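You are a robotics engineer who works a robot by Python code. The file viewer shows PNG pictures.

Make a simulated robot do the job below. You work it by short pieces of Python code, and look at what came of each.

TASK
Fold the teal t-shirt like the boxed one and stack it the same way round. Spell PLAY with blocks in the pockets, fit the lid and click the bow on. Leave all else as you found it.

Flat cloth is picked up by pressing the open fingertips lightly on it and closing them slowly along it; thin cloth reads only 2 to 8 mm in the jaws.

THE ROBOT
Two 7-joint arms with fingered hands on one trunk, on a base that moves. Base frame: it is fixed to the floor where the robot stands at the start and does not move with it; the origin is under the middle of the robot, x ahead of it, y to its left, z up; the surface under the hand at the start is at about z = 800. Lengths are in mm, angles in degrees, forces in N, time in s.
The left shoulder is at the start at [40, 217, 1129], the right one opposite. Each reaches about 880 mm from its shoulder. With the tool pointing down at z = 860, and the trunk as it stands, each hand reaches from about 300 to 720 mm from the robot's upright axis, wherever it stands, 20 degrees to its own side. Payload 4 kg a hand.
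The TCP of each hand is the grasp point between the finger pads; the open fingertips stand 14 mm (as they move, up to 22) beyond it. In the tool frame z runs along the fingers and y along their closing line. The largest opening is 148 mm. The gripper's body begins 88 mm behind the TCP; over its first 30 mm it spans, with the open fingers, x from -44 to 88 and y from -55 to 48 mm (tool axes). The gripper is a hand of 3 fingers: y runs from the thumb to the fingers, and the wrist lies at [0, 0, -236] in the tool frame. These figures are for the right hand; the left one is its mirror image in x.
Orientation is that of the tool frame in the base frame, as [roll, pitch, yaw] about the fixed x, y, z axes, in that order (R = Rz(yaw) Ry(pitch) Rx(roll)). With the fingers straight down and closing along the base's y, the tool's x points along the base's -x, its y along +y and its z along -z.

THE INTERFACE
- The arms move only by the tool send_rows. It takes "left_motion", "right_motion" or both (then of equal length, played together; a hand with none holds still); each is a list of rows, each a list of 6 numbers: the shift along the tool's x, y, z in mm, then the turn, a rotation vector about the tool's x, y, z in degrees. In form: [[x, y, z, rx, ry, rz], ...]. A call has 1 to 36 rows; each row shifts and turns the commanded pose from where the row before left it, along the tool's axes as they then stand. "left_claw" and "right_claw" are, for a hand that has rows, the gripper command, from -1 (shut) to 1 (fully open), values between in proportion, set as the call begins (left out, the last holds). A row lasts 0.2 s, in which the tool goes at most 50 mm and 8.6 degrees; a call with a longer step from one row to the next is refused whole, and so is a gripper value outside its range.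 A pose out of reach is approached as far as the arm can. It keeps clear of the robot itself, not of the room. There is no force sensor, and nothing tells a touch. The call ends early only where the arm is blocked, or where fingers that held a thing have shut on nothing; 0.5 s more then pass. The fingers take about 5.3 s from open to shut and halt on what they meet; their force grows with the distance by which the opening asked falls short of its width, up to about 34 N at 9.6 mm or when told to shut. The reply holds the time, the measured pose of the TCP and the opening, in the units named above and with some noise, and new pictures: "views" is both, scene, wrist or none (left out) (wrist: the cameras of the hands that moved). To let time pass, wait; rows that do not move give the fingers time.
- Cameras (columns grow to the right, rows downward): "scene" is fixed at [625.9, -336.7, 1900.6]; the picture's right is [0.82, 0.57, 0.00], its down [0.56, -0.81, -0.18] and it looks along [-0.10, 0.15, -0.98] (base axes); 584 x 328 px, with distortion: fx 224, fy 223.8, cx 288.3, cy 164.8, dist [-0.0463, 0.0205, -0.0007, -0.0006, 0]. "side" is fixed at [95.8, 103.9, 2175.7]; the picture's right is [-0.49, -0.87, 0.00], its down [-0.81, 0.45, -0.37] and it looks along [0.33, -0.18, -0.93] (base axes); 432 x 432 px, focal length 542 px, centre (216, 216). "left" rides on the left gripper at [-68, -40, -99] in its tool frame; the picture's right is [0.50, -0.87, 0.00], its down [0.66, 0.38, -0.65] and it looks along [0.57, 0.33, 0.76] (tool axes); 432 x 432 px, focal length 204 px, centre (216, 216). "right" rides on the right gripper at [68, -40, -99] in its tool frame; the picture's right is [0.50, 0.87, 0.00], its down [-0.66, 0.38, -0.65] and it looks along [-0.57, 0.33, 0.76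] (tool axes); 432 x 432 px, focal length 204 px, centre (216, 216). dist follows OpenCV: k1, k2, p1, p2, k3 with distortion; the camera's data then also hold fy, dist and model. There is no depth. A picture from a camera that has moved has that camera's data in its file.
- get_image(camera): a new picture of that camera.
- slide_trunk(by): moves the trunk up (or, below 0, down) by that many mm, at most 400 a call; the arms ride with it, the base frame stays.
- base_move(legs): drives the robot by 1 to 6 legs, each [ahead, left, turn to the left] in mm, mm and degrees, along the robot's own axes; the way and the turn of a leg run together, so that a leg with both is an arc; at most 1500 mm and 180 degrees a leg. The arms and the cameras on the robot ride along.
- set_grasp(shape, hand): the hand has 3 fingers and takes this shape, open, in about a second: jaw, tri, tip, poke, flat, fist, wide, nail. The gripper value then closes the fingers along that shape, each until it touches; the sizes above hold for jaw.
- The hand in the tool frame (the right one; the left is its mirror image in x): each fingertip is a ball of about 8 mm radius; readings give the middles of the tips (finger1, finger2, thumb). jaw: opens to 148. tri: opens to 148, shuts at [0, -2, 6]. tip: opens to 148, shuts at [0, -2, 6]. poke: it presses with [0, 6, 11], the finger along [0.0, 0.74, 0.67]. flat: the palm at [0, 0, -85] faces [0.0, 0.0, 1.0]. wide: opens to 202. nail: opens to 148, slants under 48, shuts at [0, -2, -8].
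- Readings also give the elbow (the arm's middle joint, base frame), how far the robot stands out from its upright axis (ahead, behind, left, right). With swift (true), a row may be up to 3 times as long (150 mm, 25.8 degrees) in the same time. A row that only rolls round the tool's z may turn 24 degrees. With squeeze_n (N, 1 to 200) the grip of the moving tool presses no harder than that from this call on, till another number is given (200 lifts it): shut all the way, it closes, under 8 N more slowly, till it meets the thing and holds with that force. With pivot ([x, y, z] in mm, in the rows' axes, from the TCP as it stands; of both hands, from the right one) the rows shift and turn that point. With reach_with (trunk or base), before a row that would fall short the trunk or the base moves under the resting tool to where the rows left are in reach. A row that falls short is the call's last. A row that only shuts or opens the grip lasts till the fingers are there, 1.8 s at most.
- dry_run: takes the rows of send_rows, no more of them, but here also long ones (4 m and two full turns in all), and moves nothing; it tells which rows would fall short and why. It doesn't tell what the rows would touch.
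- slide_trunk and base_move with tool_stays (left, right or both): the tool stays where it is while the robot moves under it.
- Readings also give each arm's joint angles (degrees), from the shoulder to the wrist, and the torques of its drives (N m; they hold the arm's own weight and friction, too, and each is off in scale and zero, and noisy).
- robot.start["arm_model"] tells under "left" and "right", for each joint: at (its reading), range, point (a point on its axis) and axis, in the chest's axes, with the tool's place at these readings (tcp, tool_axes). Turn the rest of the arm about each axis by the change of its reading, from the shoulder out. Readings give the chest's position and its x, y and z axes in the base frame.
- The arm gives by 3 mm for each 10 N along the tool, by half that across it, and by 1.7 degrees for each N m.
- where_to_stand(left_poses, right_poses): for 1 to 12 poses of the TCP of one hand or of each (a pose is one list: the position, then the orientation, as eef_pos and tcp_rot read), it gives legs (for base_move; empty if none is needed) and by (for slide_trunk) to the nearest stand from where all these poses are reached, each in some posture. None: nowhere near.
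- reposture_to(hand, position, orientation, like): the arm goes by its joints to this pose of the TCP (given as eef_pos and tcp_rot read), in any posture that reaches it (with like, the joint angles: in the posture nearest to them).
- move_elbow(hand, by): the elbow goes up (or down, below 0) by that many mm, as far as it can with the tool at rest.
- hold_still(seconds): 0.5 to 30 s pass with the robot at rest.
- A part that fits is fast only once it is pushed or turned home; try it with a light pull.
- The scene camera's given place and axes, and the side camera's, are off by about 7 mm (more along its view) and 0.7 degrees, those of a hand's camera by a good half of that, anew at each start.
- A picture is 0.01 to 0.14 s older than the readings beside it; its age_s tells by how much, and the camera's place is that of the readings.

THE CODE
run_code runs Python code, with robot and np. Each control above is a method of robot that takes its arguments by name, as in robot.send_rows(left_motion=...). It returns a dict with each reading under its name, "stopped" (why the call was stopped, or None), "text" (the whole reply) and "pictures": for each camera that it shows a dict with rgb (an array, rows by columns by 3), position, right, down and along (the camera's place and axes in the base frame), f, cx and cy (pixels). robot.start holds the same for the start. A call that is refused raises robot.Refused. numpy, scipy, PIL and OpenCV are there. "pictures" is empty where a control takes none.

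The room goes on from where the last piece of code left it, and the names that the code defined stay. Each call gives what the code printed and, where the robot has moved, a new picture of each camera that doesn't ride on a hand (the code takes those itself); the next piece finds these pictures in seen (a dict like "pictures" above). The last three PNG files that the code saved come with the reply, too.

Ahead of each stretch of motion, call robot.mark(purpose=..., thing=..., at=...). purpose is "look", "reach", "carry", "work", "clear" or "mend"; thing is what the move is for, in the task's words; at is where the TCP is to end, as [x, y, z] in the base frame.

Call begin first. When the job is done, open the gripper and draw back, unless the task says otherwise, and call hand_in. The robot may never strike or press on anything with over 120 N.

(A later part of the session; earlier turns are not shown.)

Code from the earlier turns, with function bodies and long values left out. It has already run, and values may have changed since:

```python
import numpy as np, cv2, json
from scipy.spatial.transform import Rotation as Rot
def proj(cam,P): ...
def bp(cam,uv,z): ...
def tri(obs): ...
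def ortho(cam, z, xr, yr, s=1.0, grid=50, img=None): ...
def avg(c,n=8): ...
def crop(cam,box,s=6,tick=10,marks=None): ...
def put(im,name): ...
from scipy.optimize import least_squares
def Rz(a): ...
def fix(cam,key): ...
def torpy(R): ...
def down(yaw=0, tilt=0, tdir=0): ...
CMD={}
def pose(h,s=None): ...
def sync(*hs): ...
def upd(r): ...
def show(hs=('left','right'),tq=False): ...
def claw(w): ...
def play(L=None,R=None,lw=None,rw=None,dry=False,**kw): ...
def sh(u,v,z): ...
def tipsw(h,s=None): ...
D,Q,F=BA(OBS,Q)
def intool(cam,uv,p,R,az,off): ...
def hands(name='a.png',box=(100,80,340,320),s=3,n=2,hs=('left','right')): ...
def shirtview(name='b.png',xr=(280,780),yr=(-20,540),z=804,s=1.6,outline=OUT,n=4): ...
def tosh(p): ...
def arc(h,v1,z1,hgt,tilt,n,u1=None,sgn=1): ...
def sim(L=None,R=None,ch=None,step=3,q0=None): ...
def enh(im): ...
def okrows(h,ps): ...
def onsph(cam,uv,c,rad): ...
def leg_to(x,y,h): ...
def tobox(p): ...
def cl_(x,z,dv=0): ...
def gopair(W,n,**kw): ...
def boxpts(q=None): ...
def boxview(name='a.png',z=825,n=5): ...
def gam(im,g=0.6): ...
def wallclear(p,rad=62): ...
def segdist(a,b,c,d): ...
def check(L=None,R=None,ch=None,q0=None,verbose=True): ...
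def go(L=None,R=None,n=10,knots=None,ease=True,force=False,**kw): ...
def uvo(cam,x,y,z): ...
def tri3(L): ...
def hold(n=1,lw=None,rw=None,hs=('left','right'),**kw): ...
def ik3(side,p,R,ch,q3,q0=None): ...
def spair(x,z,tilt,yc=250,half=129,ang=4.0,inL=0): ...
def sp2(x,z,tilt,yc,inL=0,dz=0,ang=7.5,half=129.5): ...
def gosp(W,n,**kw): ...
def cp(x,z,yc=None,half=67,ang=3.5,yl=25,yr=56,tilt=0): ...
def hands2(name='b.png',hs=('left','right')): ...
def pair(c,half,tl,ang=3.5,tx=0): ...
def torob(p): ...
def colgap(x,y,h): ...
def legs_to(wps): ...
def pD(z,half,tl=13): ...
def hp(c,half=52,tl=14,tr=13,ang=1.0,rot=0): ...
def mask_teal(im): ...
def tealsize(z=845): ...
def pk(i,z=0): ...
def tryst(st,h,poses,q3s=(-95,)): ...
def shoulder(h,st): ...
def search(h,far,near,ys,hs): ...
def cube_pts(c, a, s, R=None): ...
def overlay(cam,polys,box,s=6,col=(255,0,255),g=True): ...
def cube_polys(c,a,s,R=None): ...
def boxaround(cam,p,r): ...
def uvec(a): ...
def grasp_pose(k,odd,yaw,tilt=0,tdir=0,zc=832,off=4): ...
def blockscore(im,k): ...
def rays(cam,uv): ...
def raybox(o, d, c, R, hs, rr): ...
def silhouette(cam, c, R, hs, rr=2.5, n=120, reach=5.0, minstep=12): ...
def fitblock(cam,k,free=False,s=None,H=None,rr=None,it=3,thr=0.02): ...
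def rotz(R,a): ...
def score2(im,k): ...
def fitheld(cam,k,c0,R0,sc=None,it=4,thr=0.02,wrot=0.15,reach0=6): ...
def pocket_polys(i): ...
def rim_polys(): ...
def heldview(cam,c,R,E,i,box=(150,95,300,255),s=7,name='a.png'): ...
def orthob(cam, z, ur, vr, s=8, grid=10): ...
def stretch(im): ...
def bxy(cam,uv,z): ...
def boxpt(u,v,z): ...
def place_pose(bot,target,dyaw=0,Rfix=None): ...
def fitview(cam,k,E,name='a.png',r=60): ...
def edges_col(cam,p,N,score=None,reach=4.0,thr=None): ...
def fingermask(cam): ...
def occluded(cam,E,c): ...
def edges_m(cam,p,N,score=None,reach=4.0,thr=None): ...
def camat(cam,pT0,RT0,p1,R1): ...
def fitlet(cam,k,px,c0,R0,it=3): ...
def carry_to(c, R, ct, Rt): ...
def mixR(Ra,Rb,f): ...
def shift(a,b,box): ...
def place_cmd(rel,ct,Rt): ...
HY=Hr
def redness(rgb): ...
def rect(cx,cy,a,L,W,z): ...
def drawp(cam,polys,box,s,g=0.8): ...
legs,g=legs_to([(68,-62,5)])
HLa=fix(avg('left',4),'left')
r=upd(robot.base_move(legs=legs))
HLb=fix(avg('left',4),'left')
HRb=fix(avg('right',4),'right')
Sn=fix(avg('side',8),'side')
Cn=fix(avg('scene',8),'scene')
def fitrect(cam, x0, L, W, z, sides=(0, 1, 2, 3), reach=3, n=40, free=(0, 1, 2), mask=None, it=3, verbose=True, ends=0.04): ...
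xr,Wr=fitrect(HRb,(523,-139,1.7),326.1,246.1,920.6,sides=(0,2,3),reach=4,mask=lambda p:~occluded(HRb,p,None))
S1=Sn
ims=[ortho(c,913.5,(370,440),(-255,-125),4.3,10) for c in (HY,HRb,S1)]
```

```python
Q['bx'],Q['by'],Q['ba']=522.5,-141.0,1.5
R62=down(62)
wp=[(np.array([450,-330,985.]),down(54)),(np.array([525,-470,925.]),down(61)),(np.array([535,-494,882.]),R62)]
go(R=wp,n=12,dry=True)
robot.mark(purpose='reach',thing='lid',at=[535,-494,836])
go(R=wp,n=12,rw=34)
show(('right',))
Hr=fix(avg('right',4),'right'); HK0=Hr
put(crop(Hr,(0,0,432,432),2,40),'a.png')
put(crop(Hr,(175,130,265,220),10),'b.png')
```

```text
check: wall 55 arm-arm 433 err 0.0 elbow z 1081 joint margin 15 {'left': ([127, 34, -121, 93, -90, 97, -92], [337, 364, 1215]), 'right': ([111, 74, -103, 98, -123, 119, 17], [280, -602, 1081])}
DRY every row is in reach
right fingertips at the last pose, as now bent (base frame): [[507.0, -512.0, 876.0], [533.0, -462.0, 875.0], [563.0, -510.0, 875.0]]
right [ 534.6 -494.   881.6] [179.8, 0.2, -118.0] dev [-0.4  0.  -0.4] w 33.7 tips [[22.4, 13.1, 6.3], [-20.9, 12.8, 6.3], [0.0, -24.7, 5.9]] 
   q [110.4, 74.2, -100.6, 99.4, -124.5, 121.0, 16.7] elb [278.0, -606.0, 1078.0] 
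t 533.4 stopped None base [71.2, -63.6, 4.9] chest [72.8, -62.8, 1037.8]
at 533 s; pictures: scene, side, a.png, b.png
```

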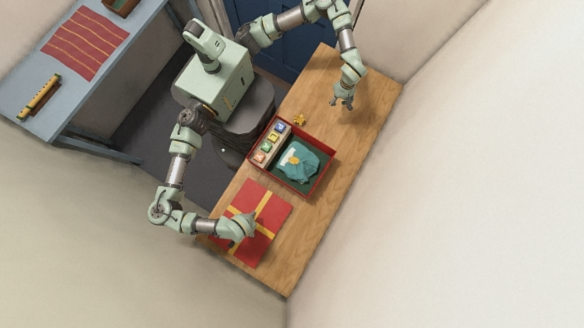

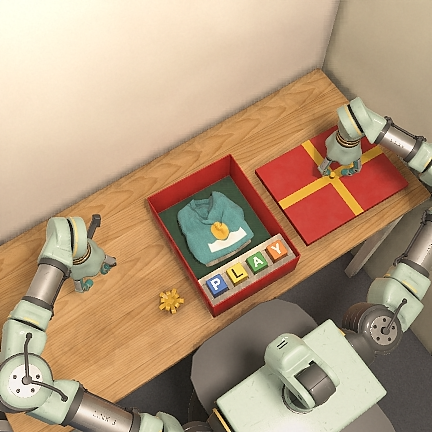

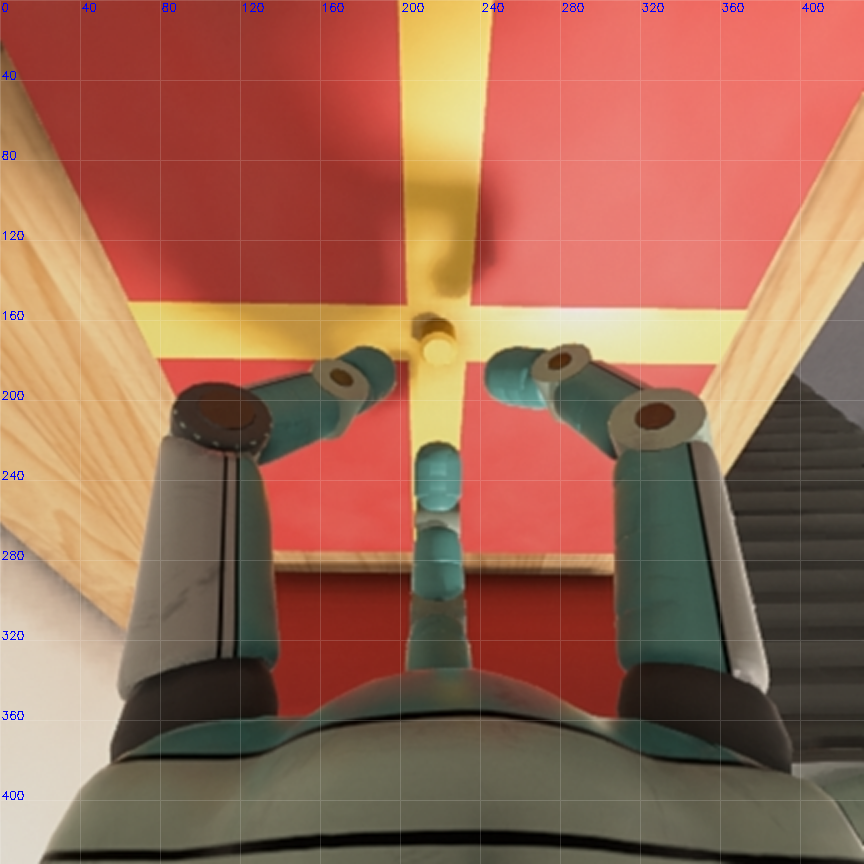

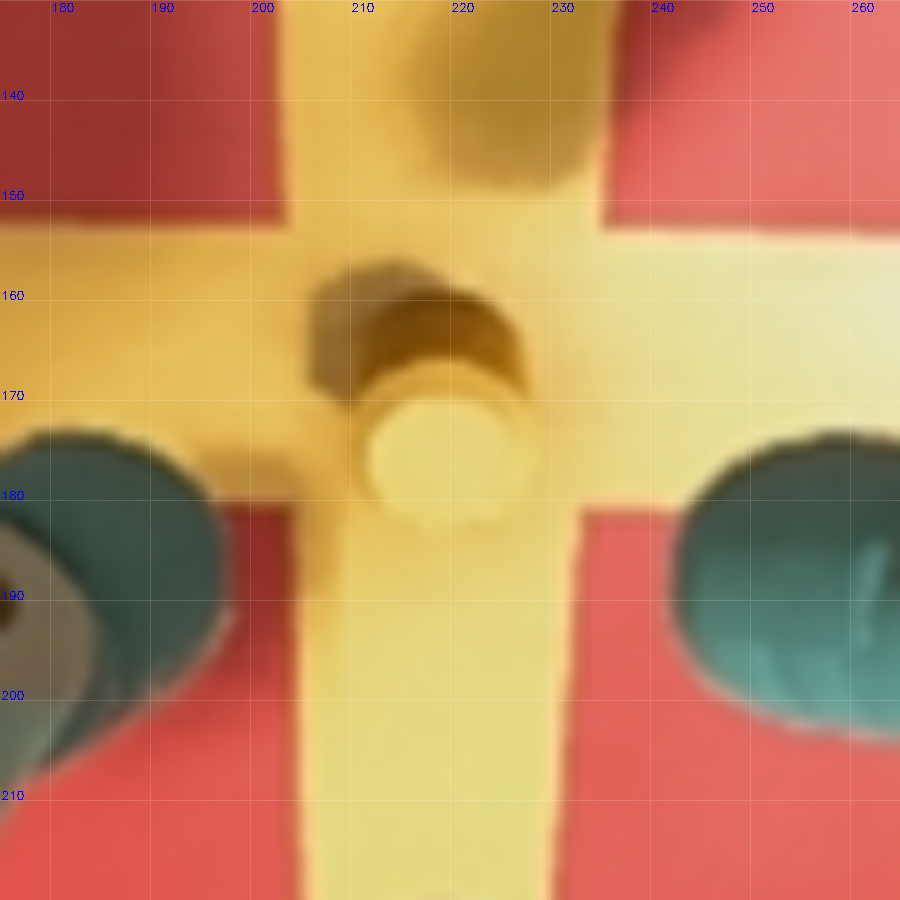

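```python
for z in (819,821,823,825):
    C=np.array([bp(Hr,q,z) for q in [(203.6,152.7),(235.2,153.1),(233.2,181.1),(204.2,180.3)]])
    print(z,C.mean(0).round(1),np.linalg.norm(C-np.roll(C,1,0),axis=1).round(1))
    xl,_=fitrect(Hr,(534.7,-494,2.0),257.8,338,z,sides=(0,2,3),reach=4,mask=lambda p:~occluded(Hr,p,None))
for z in (830,833,836,839,842):
    print(z,'top',bp(Hr,(218.9,176.5),z).round(1),'dia',np.linalg.norm(bp(Hr,(211.8,176.5),z)-bp(Hr,(226,176.5),z)).round(1),'shoulder edge',bp(Hr,(219.2,165.8),z).round(1))
print('base edge',bp(Hr,(219.2,159),821).round(1),'dia',np.linalg.norm(bp(Hr,(211,166),821)-bp(Hr,(227.6,166),821)))
Sn=fix(avg('side',8),'side')
xs,_=fitrect(Sn,(534.7,-493.5,2.0),257.8,338,821,sides=(0,1),reach=2)
put(ortho(Hr,821,(390,680),(-600,-300),3,50),'a.png')
```

```text
819 [ 533.2 -492.2  819. ] [26.7 26.6 27.2 27. ]
[ 533.91 -489.27    1.36] {0: (np.float64(0.1), 22, np.float64(0.16)), 2: (np.float64(1.45), 14, np.float64(0.3)), 3: (np.float64(0.04), 31, np.float64(0.23))}
821 [ 533.2 -493.2  821. ] [26.4 26.3 26.9 26.7]
[ 532.77 -492.53    1.47] {0: (np.float64(-0.25), 21, np.float64(0.21)), 2: (np.float64(-1.13), 14, np.float64(0.29)), 3: (np.float64(0.0), 31, np.float64(0.26))}
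823 [ 533.3 -494.3  823. ] [26.1 26.  26.6 26.3]
[ 535.65 -495.6     1.54] {0: (np.float64(-0.57), 12, np.float64(1.09)), 2: (np.float64(-0.02), 16, np.float64(0.25)), 3: (np.float64(-0.03), 30, np.float64(0.3))}
825 [ 533.4 -495.3  825. ] [25.8 25.7 26.2 26. ]
[ 537.28 -498.7     1.53] {0: (np.float64(0.04), 9, np.float64(1.29)), 2: (np.float64(0.05), 14, np.float64(0.34)), 3: (np.float64(0.0), 30, np.float64(0.19))}
830 top [ 533.3 -489.5  830. ] dia 12.1 shoulder edge [ 533.5 -499.4  830. ]
833 top [ 533.4 -491.2  833. ] dia 11.9 shoulder edge [ 533.6 -501.   833. ]
836 top [ 533.5 -492.9  836. ] dia 11.7 shoulder edge [ 533.7 -502.5  836. ]
839 top [ 533.6 -494.7  839. ] dia 11.4 shoulder edge [ 533.8 -504.   839. ]
842 top [ 533.7 -496.4  842. ] dia 11.2 shoulder edge [ 533.9 -505.6  842. ]
base edge [ 533.5 -501.1  821. ] dia 14.456639106197423
[ 535.   -493.66    1.98] {0: (np.float64(-0.01), 38, np.float64(0.25)), 1: (np.float64(-0.1), 35, np.float64(0.57))}
at 533 s; pictures: a.png
```

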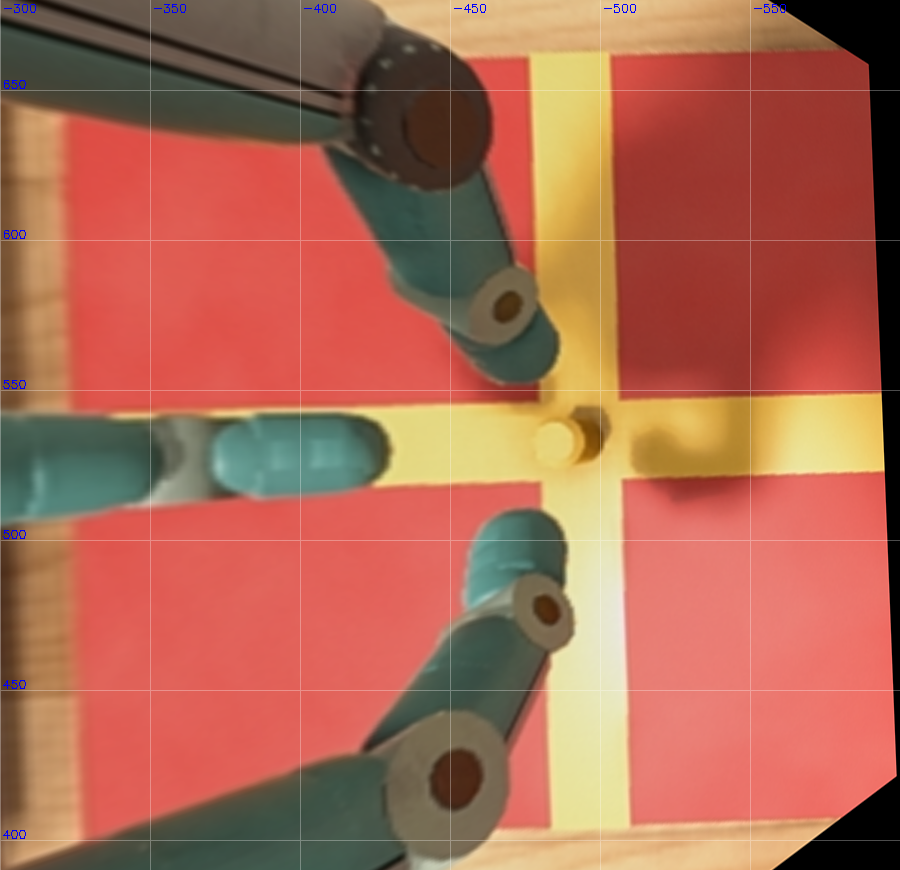

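```python
gK=np.array([533.4+0.4,-493.4,835.0]); RK=down(61.5)
robot.mark(purpose='reach',thing='lid',at=list(gK))
go(R=[(gK+[0,0,20],RK),(gK,RK)],n=5,rw=27)
show(('right',),True)
print(np.round(tipsw('right'),1))
Hr=fix(avg('right',4),'right'); HK1=Hr
put(crop(Hr,(170,150,270,250),10),'b.png')
put(ortho(Hr,821,(390,680),(-600,-300),3,50),'a.png')
```

```text
right [ 533.2 -494.   837.1] [179.9, 0.2, -118.6] dev [-0.6 -0.6  2.1] w 27.9 tips [[17.8, 10.6, 4.8], [-18.1, 10.1, 5.7], [-0.1, -22.1, 5.8]] 
   q [103.3, 75.4, -99.8, 101.0, -122.9, 112.5, 22.1] elb [275.1, -609.0, 1061.0] [7.62, -4.1, 5.32, 0.22, 0.33, -0.18, 0.07]
t 534.8 stopped None base [71.2, -63.6, 4.9] chest [71.9, -62.5, 1037.9]
[[ 515.4 -504.5  832.3]
 [ 533.  -473.3  831.5]
 [ 552.7 -504.5  831.3]]
at 535 s; pictures: scene, side, b.png, a.png
```

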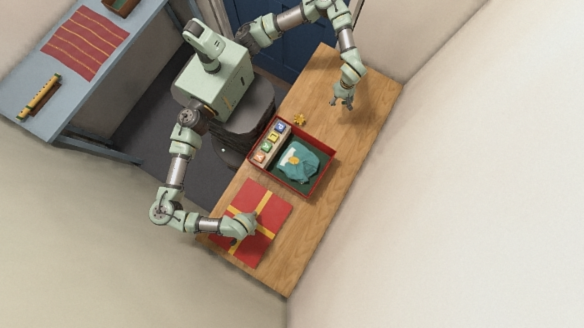

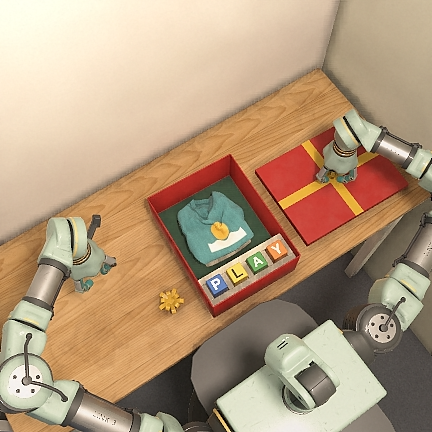

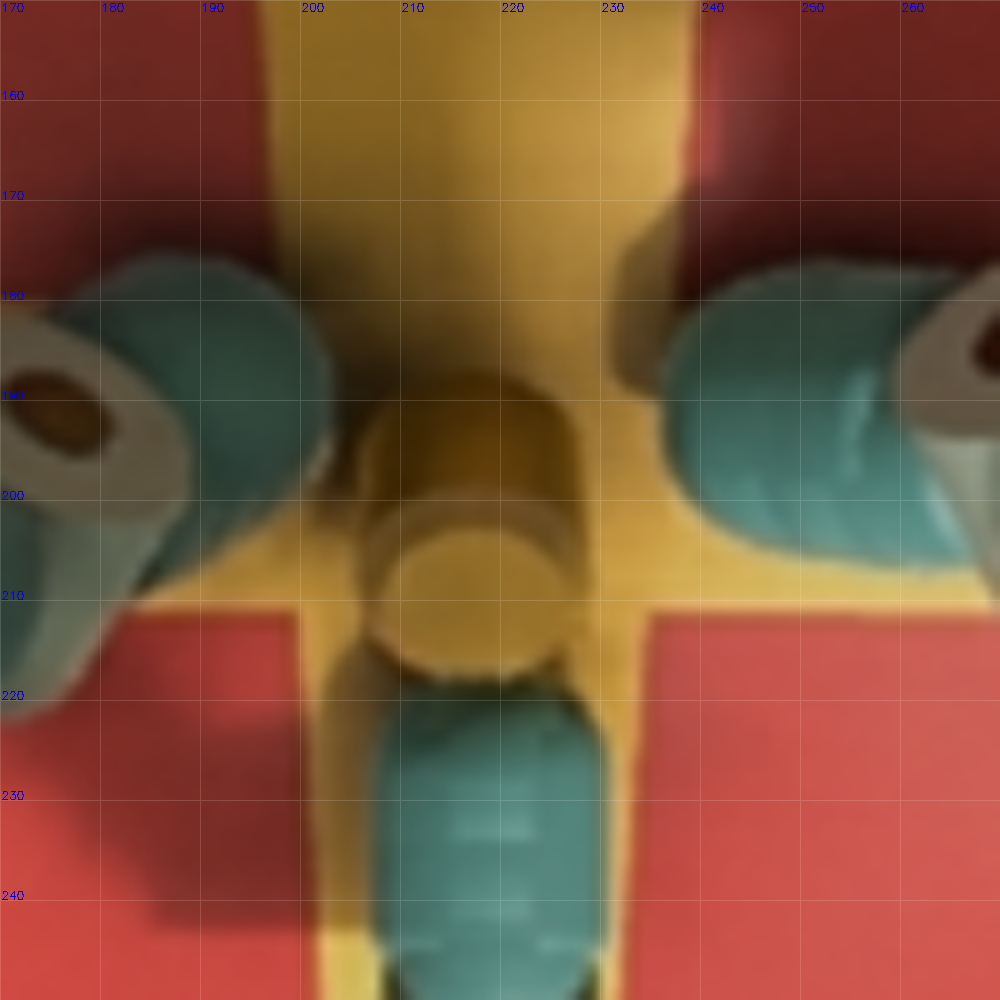

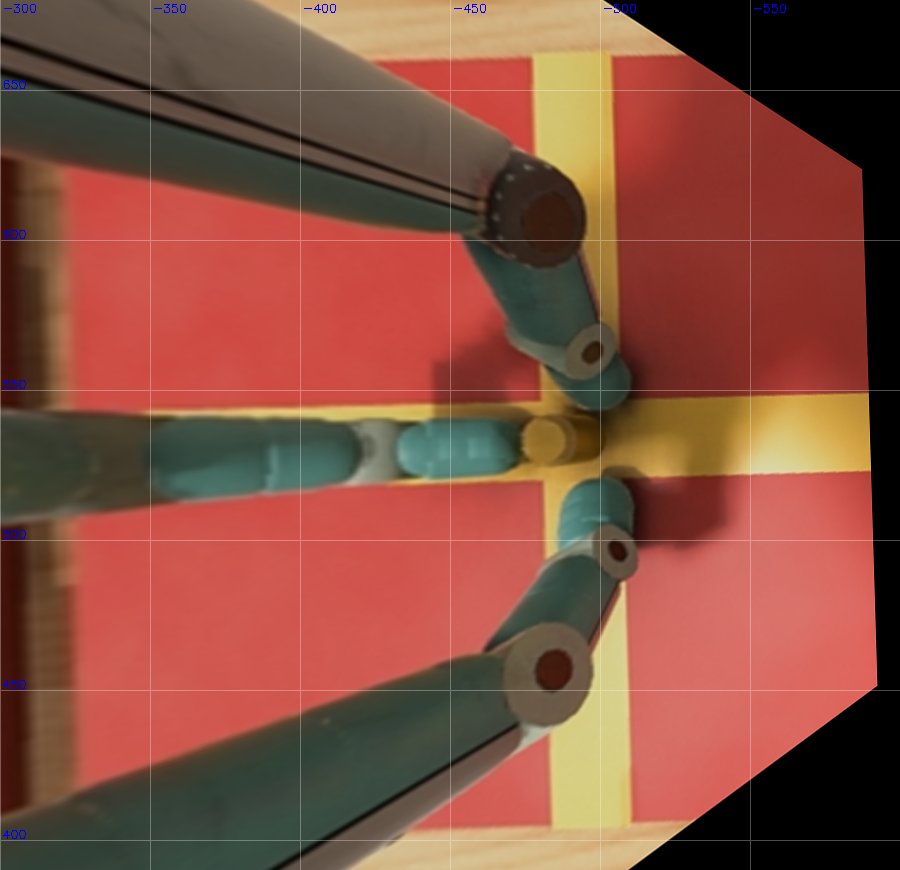

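```python
p,R=CMD['right']
robot.mark(purpose='reach',thing='lid',at=list(p+[0,0,2]))
go(R=[(p+[0.2,0.2,2.0],R)],n=1)
hold(1,rw=0,hs=('right',),squeeze_n=25)
show(('right',),True)
print(np.round(tipsw('right'),1))
Hr=fix(avg('right',4),'right'); HK2=Hr
put(crop(Hr,(170,150,270,250),10),'b.png')
put(ortho(Hr,821,(390,680),(-600,-300),3,50),'a.png')
```

```text
right [ 533.3 -493.6  836.9] [179.9, 0.3, -118.5] dev [-0.7 -0.4 -0.1] w 10.5 tips [[11.8, 5.3, 4.7], [-11.6, 7.2, 4.9], [-1.0, -9.4, 4.6]] 
   q [103.3, 75.4, -99.7, 101.2, -122.8, 112.5, 22.1] elb [275.0, -609.0, 1061.0] [9.19, -3.49, 6.24, -0.06, 0.13, -0.04, 0.06]
t 537.0 stopped None base [71.2, -63.6, 4.9] chest [72.6, -62.8, 1037.7]
[[ 523.  -501.4  832.1]
 [ 532.5 -479.9  832.1]
 [ 542.  -497.2  832.3]]
at 537 s; pictures: scene, side, b.png, a.png
```

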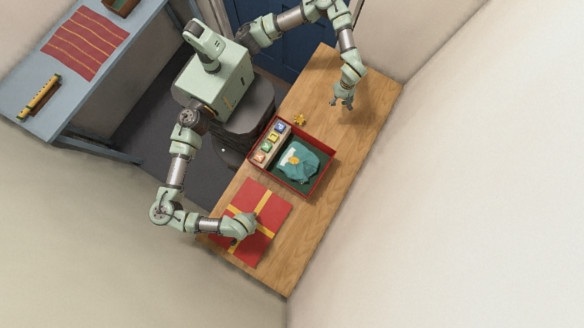

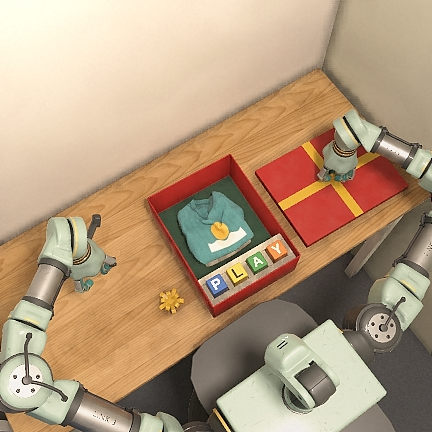

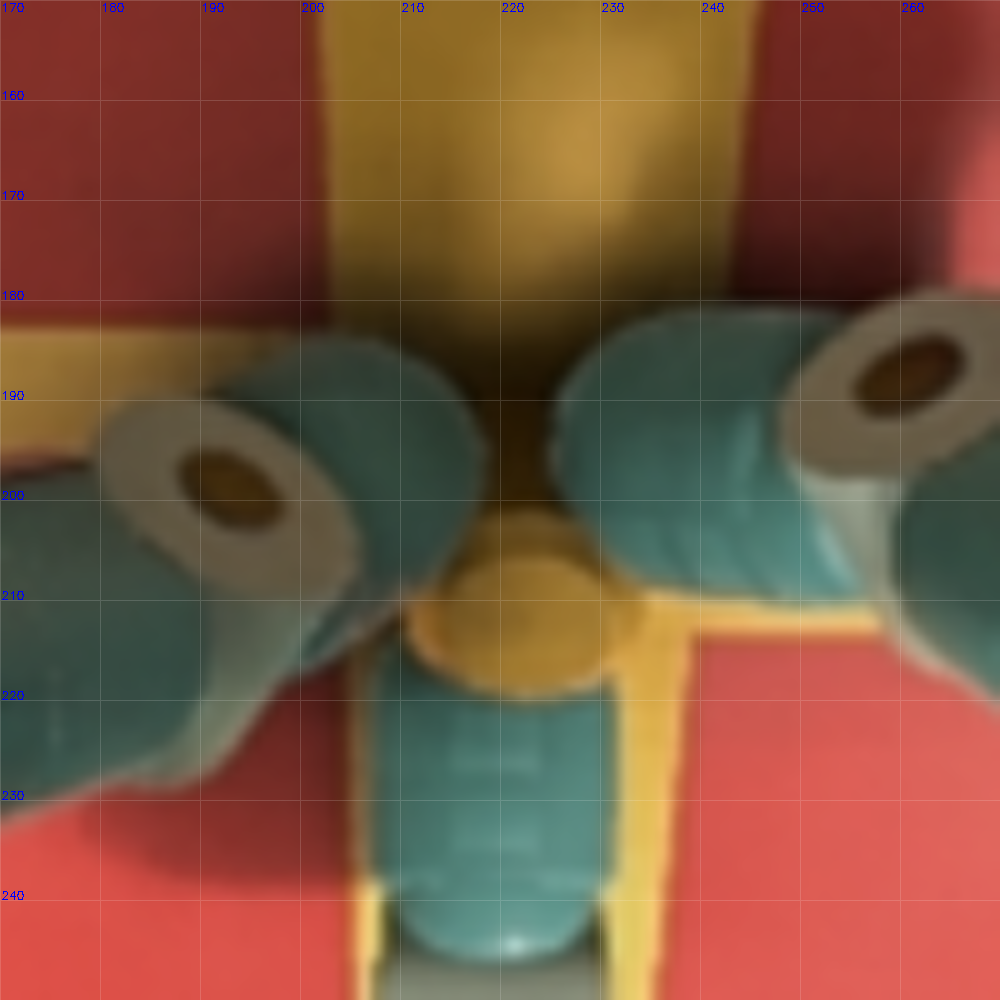

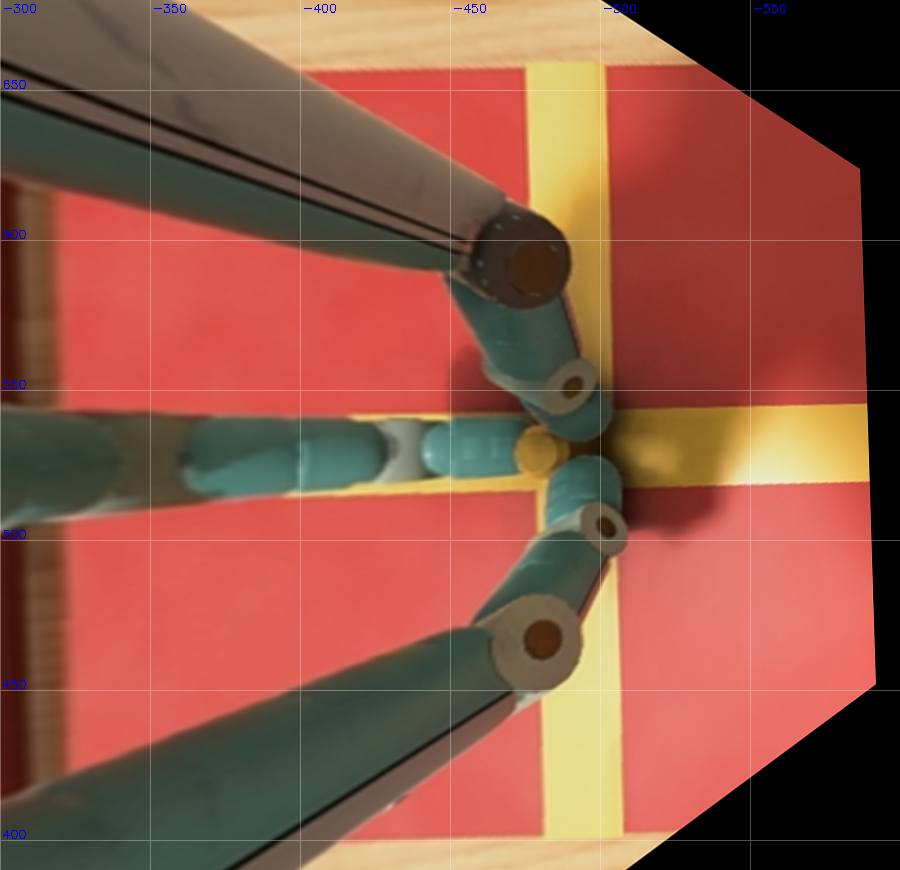

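```python
LW,LL,RW=129.0,169.0,13.0
def lidlines(outer=True):
    Ls=[]
    for s in(1,-1):
        for t in(1,-1):
            Ls.append(((s*RW,t*20),(s*RW,t*(LL-5)))); Ls.append(((t*20,s*RW),(t*(LW-5),s*RW)))
            if outer:
                Ls.append(((s*LW,t*20),(s*LW,t*(LL-6)))); Ls.append(((t*20,s*LL),(t*(LW-6),s*LL)))
    return np.array(Ls,float)
def fitlid(cam,c0,R0,reach=6,it=4,handcam=True,mask=None,outer=True,wz=0.0,wrot=0.0,n=24,name=None,box=None,s=2):
    x=np.zeros(6); c0=np.array(c0,float); Ls=lidlines(outer); h,w=cam['rgb'].shape[:2]
    M=lambda v:Rot.from_rotvec(np.radians(v[3:])).as_matrix()@R0
    W3=lambda v,p:np.c_[p,np.zeros(len(p))]@M(v).T+c0+v[:3]
    for k in range(it):
        A_=[];B_=[];E_=[]
        for a,b in Ls:
            t=np.linspace(0,1,n)[:,None]; X=a*(1-t)+b*t; d=(b-a)/np.linalg.norm(b-a)
            X=X[((W3(x,X)-cam['position'])@cam['along'])>20]
            if not len(X): continue
            p=proj(cam,W3(x,X)); T=proj(cam,W3(x,X+d))-p; N=np.stack([T[:,1],-T[:,0]],1); N/=np.linalg.norm(N,axis=1)[:,None]
            ok=(p[:,0]>4)&(p[:,0]<w-4)&(p[:,1]>4)&(p[:,1]<h-4)
            if handcam and ok.any(): ok[ok]&=~occluded(cam,p[ok],None)
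            if mask is not None: ok&=mask(p)
            for j in np.where(ok)[0]:
                e=edges_col(cam,p[j:j+1],N[j:j+1],None,reach if k==0 else min(reach,2.5))
                if len(e): A_.append(X[j]); B_.append(X[j]+d); E_.append(e[0])
        A_,B_,E_=map(np.array,(A_,B_,E_))
        def res(v):
            p=proj(cam,W3(v,A_)); T=proj(cam,W3(v,B_))-p; T/=np.linalg.norm(T,axis=1)[:,None]
            return np.r_[(E_-p)[:,0]*T[:,1]-(E_-p)[:,1]*T[:,0],wz*v[2],wrot*v[3:5],0.003*v]
        jac=lambda v:np.stack([(res(v+0.02*e)-res(v-0.02*e))/0.04 for e in np.eye(6)],1)
        r_=least_squares(res,x,jac,loss='cauchy',f_scale=0.4 if k else 1.5); x=r_.x
    R=M(x); c=c0+x[:3]
    print('lid',c.round(1),'yaw %.2f'%np.degrees(np.arctan2(R[1,0],R[0,0])),'up',R[:,2].round(4),'tilt %.2f'%np.degrees(np.arccos(R[2,2])),'n',len(E_),'mad',np.median(np.abs(r_.fun[:len(E_)])).round(2))
    if name:
        box=box or (0,0,w,h)
        im=drawp(cam,[(W3(x,np.array([a,b])),(0,255,0)) for a,b in Ls],box,s)
        for e in E_: cv2.circle(im,tuple(np.round((e-box[:2])*s-0.5).astype(int)),2,(0,0,255),-1)
        put(im,name)
    return c,R
cl0,Rl0=fitlid(HK0,(533.3,-493.5,822),Rz(1.5))
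cl1,Rl1=fitlid(HK1,cl0,Rl0)
cl2,Rl2=fitlid(HK2,cl1+[-3.4,2,0],Rl1)
pT,RT=pose('right'); relL=(RT.T@(cl2-pT),RT.T@Rl2)
p,R=CMD['right']
robot.mark(purpose='carry',thing='lid',at=[522,-141,938])
go(R=[(p+[0,0,16],R)],n=3)
show(('right',),True)
Hr=fix(avg('right',4),'right'); pT,RT=pose('right')
print('pred',(pT+RT@relL[0]).round(1))
cl,Rl=fitlid(Hr,pT+RT@relL[0],RT@relL[1],name='a.png')
```

```text
lid [ 533.2 -493.1  820.2] yaw 1.59 up [ 0.0016 -0.007   1.    ] tilt 0.41 n 204 mad 0.22
lid [ 533.6 -494.   821.2] yaw 1.75 up [ 0.0076 -0.0439  0.999 ] tilt 2.56 n 150 mad 0.12
lid [ 529.6 -489.9  818.7] yaw 1.28 up [ 0.     -0.0493  0.9988] tilt 2.83 n 161 mad 0.16
right [ 533.7 -493.   852.1] [179.9, 0.2, -118.5] dev [-0.3  0.2 -0.9] w 11.1 tips [[11.8, 5.3, 4.7], [-11.6, 7.2, 4.9], [-1.0, -9.4, 4.6]] 
   q [105.3, 75.2, -99.4, 100.9, -123.6, 115.6, 20.7] elb [276.0, -608.0, 1066.0] [10.78, -4.37, 7.08, -0.28, 0.06, 0.06, -0.02]
t 538.0 stopped None base [71.2, -63.6, 4.9] chest [72.8, -62.9, 1037.7]
pred [ 529.9 -489.3  833.9]
lid [ 530.4 -490.6  835.4] yaw 1.17 up [-1.420e-02  7.000e-04  9.999e-01] tilt 0.82 n 165 mad 0.15
at 538 s; pictures: scene, side, a.png
```

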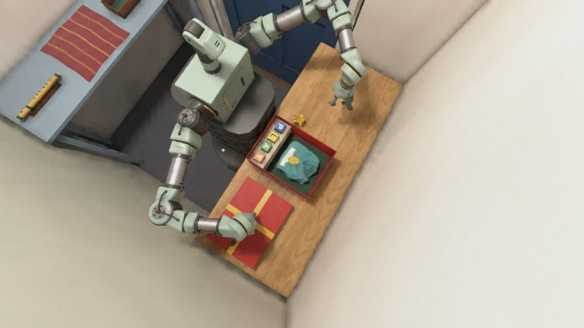

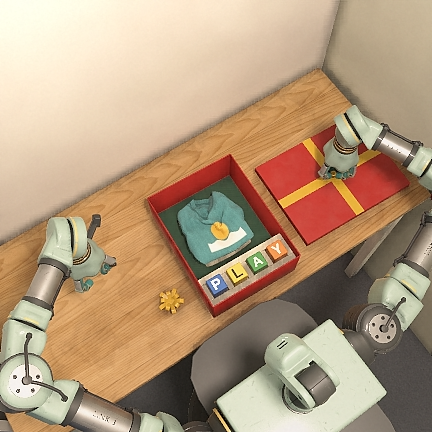

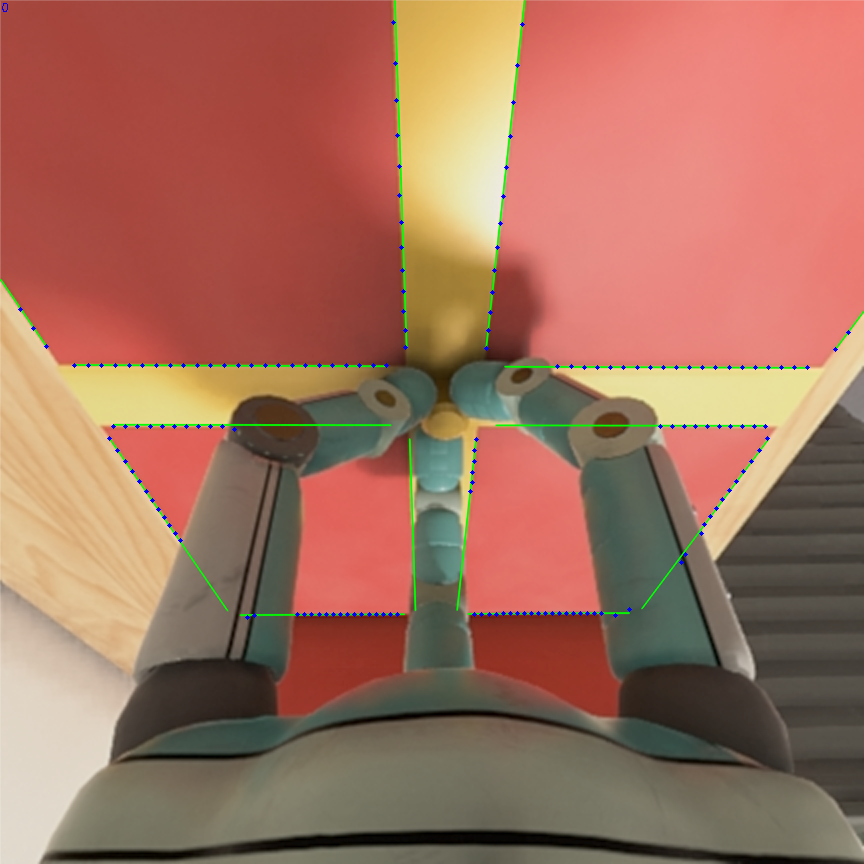

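```python
cl2,Rl2=fitlid(HK2,(530.2,-491.3,820.5),Rz(1.3),reach=2.5)
cl1,Rl1=fitlid(HK1,(533.5,-493.5,820.5),Rz(1.5),reach=2.5)
relL=(RT.T@(cl-pT),RT.T@Rl)
h,Rh=place_cmd(relL,[Q['bx'],Q['by'],920.6+20+11],Rz(91.5)); print(h,Rot.from_matrix(Rh).as_euler('xyz',degrees=True))
p,R=CMD['right']
wp=[(np.array([534,-485,925.]),R),(np.array([536,-440,982.]),mixR(R,Rh,0.08)),(np.array([535,-300,995.]),mixR(R,Rh,0.55)),(np.array([526,-165,990.]),mixR(R,Rh,0.96)),(h+[0,0,0.8],Rh)]
go(R=wp,n=24,dry=True)
```

```text
lid [ 530.  -491.   820.1] yaw 1.38 up [ 0.0012 -0.0099  1.    ] tilt 0.57 n 167 mad 0.18
lid [ 533.4 -493.4  820. ] yaw 1.55 up [ 9.000e-04 -1.140e-02  9.999e-01] tilt 0.65 n 154 mad 0.22
[ 524.92321842 -137.42536255  968.26355983] [ 1.79164923e+02 -1.52336085e-01 -2.81742546e+01]
check: wall 53 arm-arm 326 err 0.0 elbow z 1075 joint margin 28 {'left': ([127, 34, -121, 93, -90, 97, -92], [336, 361, 1216]), 'right': ([112, 29, -90, 102, -110, 120, -23], [447, -399, 1164])}
DRY every row is in reach
right fingertips at the last pose, as now bent (base frame): [[532.0, -149.0, 964.0], [511.0, -139.0, 964.0], [529.0, -130.0, 964.0]]
at 538 s; pictures: scene, side
```

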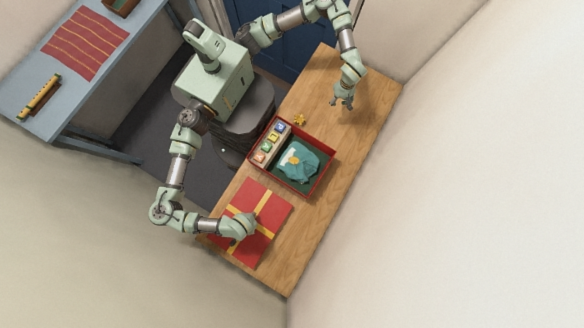

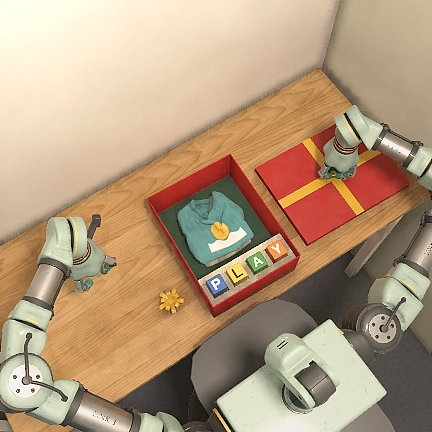

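```python
Rbias=Rz(1.38).T@Rl2
relL=(RT.T@(cl-pT),RT.T@Rl@Rbias.T)
h,Rh=place_cmd(relL,[Q['bx'],Q['by'],920.6+20+11],Rz(91.5)); print(h,Rot.from_matrix(Rh).as_euler('xyz',degrees=True))
p,R=CMD['right']
wp=[(np.array([534,-488,925.]),R),(np.array([536,-450,984.]),mixR(R,Rh,0.06)),(np.array([535,-300,996.]),mixR(R,Rh,0.55)),(np.array([526,-165,990.]),mixR(R,Rh,0.96)),(h+[0,0,0.8],Rh)]
robot.mark(purpose='carry',thing='lid',at=list(h-[0,0,28]))
go(R=wp,n=24)
show(('right',),True)
Hr=fix(avg('right',4),'right'); pT,RT=pose('right')
print('pred',(pT+RT@relL[0]).round(1))
cl,Rl=fitlid(Hr,pT+RT@relL[0],RT@relL[1]@Rbias,name='a.png',reach=4); print('true up',(Rl@Rbias.T)[:,2].round(4))
Sn=fix(avg('side',8),'side'); Cn=fix(avg('scene',8),'scene')
put(crop(Sn,(125,130,325,330),5),'b.png'); put(crop(Cn,(235,100,355,220),8),'c.png')
```

```text
[ 525.08808452 -137.40437307  968.23422773] [178.83347333   0.3145431  -28.17153784]
right [ 524.8 -138.5  969.1] [178.8, 0.3, -28.5] dev [-0.3 -1.1  0.1] w 10.5 tips [[12.0, 7.5, 5.0], [-11.6, 7.2, 4.9], [-1.0, -9.4, 4.6]] 
   q [113.5, 29.5, -91.2, 103.1, -107.5, 118.7, -22.2] elb [445.0, -401.0, 1170.0] [15.53, -0.55, 6.36, -1.33, 0.12, -0.05, 0.07]
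t 544.1 stopped None base [71.2, -63.6, 4.9] chest [73.4, -61.5, 1037.3]
pred [ 522.2 -142.1  952.5]
lid [ 521.8 -142.2  952.7] yaw 91.36 up [0.0133 0.0074 0.9999] tilt 0.87 n 167 mad 0.16
true up [0.0033 0.0061 1.    ]
at 544 s; pictures: scene, side, a.png, b.png, c.png
```

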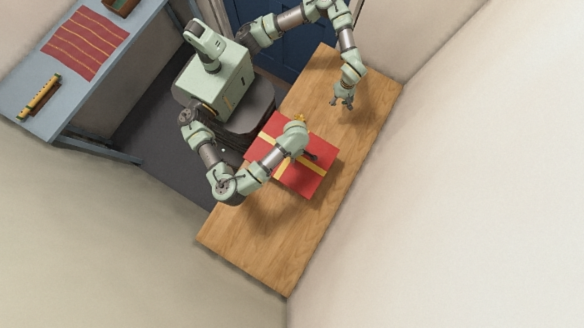

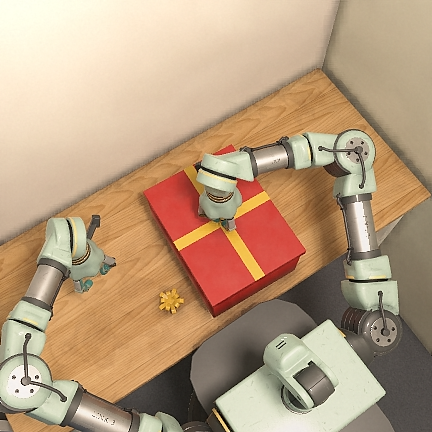

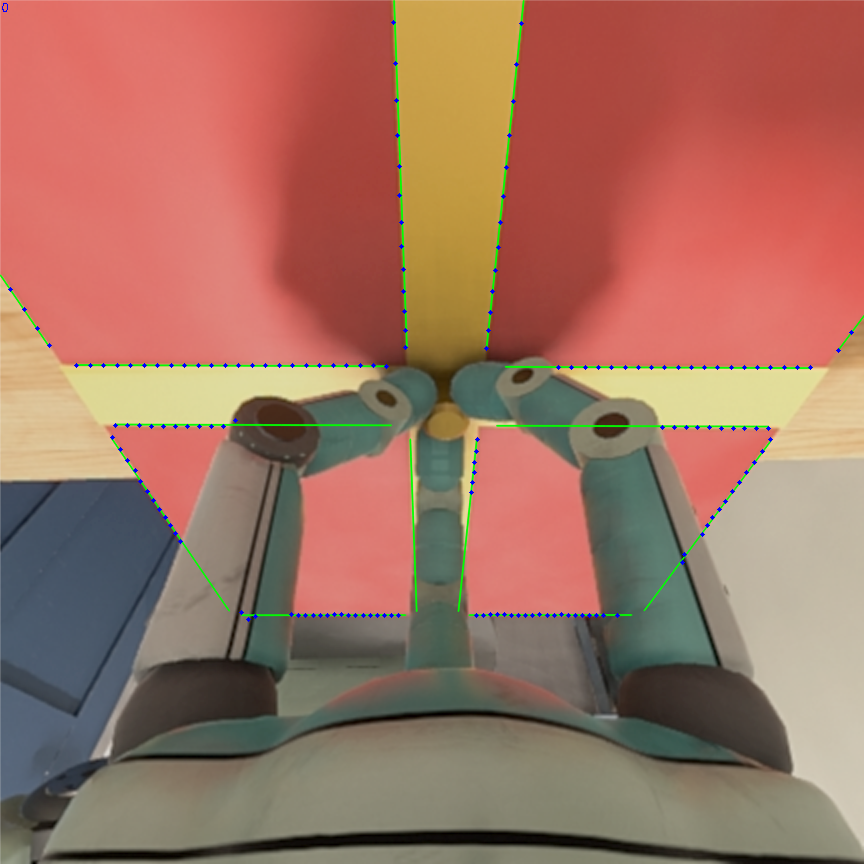

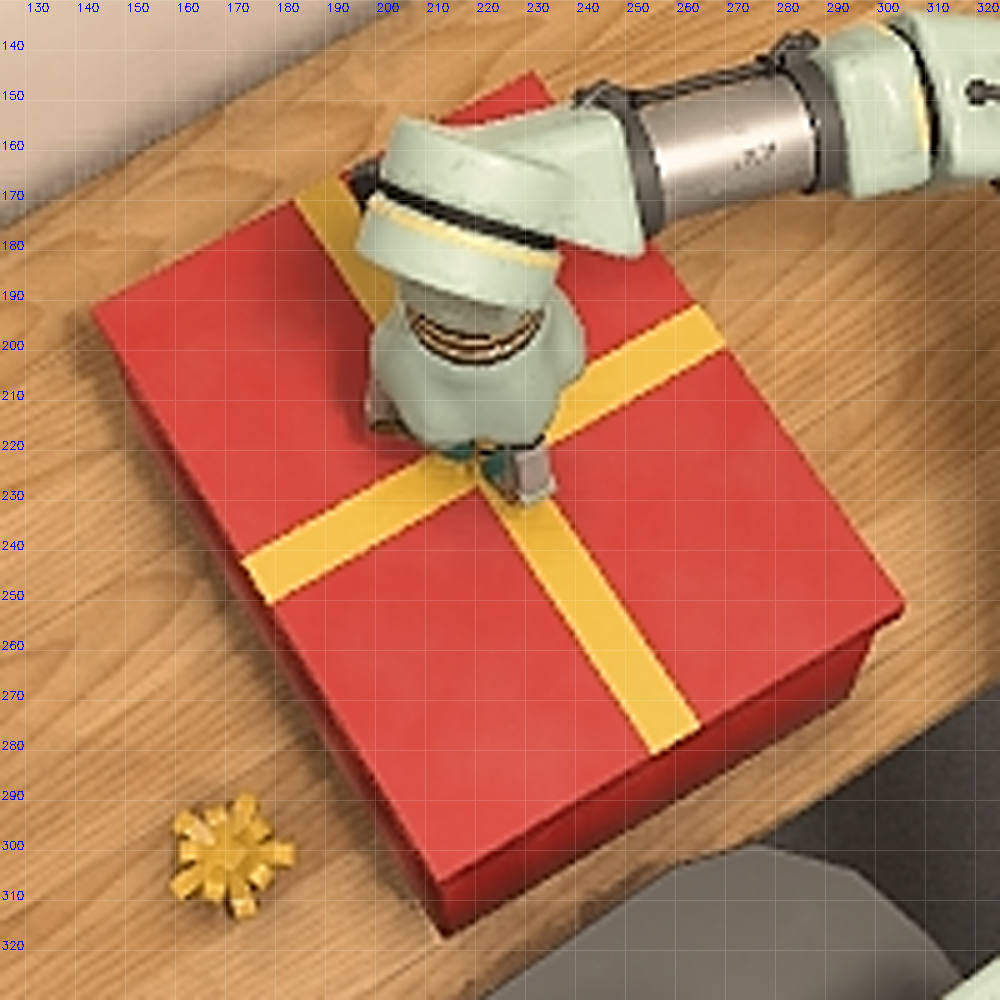

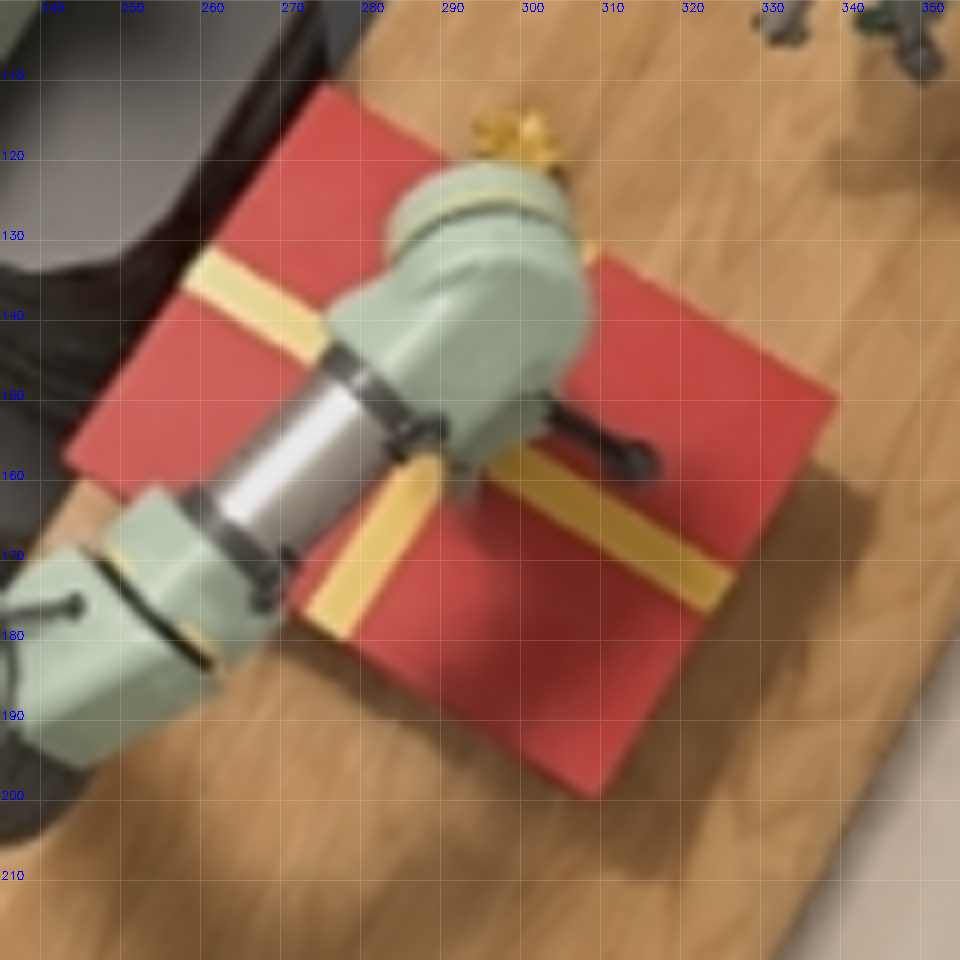

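```python
for z in (951.5,953,954.5):
    print('z',z)
    fitrect(Sn,(522,-140,1.5),338,258,z,sides=(0,1),reach=2)
    fitrect(Sn,(522,-140,1.5),338,258,z,sides=(2,3),reach=1.5)
    fitrect(Cn,(522,-140,1.5),338,258,z,sides=(2,3),reach=1.5)
fitlid(Sn,(522,-140,953),Rz(91.5),reach=2,handcam=False,wz=1,wrot=2)
fitlid(Cn,(522,-140,953),Rz(91.5),reach=2,handcam=False,wz=1,wrot=2)
print('box')
fitrect(S1,(522.3,-138,1.5),326.1,246.1,920.6,sides=(0,1),reach=2)
fitrect(S1,(522.3,-138,1.5),326.1-7,246.1-7,920.6,sides=(2,3),reach=1.5)
fitrect(S1,(522.3,-138,1.5),326.1,246.1,801,sides=(2,3),reach=1.5)
fitrect(Sn,(522.3,-138,1.5),326.1,246.1,801,sides=(2,3),reach=1.5)
print('scene box'); 
put(np.hstack([drawp(S1,[(rect(522.3,-138,1.5,326.1,246.1,920.6),(0,255,0)),(rect(522.3,-138,1.5,326.1,246.1,801),(0,255,255))],(135,135,315,325),5),drawp(Sn,[(rect(522.3,-138,1.5,338,258,953),(0,255,0)),(rect(522.3,-138,1.5,326.1,246.1,801),(0,255,255))],(135,135,315,325),5)]),'a.png')
```

```text
z 951.5
[ 524.34 -141.19    1.78] {0: (np.float64(0.01), 39, np.float64(0.23)), 1: (np.float64(-0.03), 33, np.float64(0.18))}
[ 524.42 -139.78    1.73] {2: (np.float64(-0.03), 40, np.float64(0.13)), 3: (np.float64(0.02), 40, np.float64(0.22))}
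[ 522.36 -139.31    1.42] {2: (np.float64(0.05), 40, np.float64(0.18)), 3: (np.float64(-0.04), 39, np.float64(0.25))}
z 953
[ 523.61 -140.73    1.78] {0: (np.float64(-0.02), 39, np.float64(0.21)), 1: (np.float64(-0.03), 33, np.float64(0.18))}
[ 524.11 -139.64    1.73] {2: (np.float64(-0.03), 40, np.float64(0.13)), 3: (np.float64(0.02), 40, np.float64(0.2))}
[ 522.8  -139.82    1.42] {2: (np.float64(0.05), 40, np.float64(0.19)), 3: (np.float64(-0.04), 39, np.float64(0.24))}
z 954.5
[ 522.88 -140.27    1.78] {0: (np.float64(-0.04), 39, np.float64(0.18)), 1: (np.float64(-0.01), 33, np.float64(0.16))}
[ 523.8  -139.49    1.73] {2: (np.float64(-0.04), 40, np.float64(0.12)), 3: (np.float64(0.02), 40, np.float64(0.2))}
[ 523.24 -140.31    1.42] {2: (np.float64(0.05), 40, np.float64(0.18)), 3: (np.float64(-0.02), 39, np.float64(0.26))}
lid [ 523.2 -139.6  956.1] yaw 91.65 up [0.0108 0.0063 0.9999] tilt 0.72 n 356 mad 0.1
lid [ 524.2 -139.7  955.3] yaw 91.62 up [0.0094 0.0153 0.9998] tilt 1.03 n 344 mad 0.11
box
[ 522.29 -137.98    1.52] {0: (np.float64(0.04), 40, np.float64(0.21)), 1: (np.float64(-0.0), 35, np.float64(0.57))}
[ 519.13 -135.7     1.45] {2: (np.float64(-0.02), 38, np.float64(0.57)), 3: (np.float64(0.29), 40, np.float64(0.67))}
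[ 521.55 -142.64    1.57] {2: (np.float64(-0.02), 40, np.float64(0.13)), 3: (np.float64(0.04), 38, np.float64(0.53))}
[ 521.54 -142.47    1.57] {2: (np.float64(-0.03), 40, np.float64(0.11)), 3: (np.float64(-0.04), 39, np.float64(0.26))}
scene box
at 544 s; pictures: a.png
```

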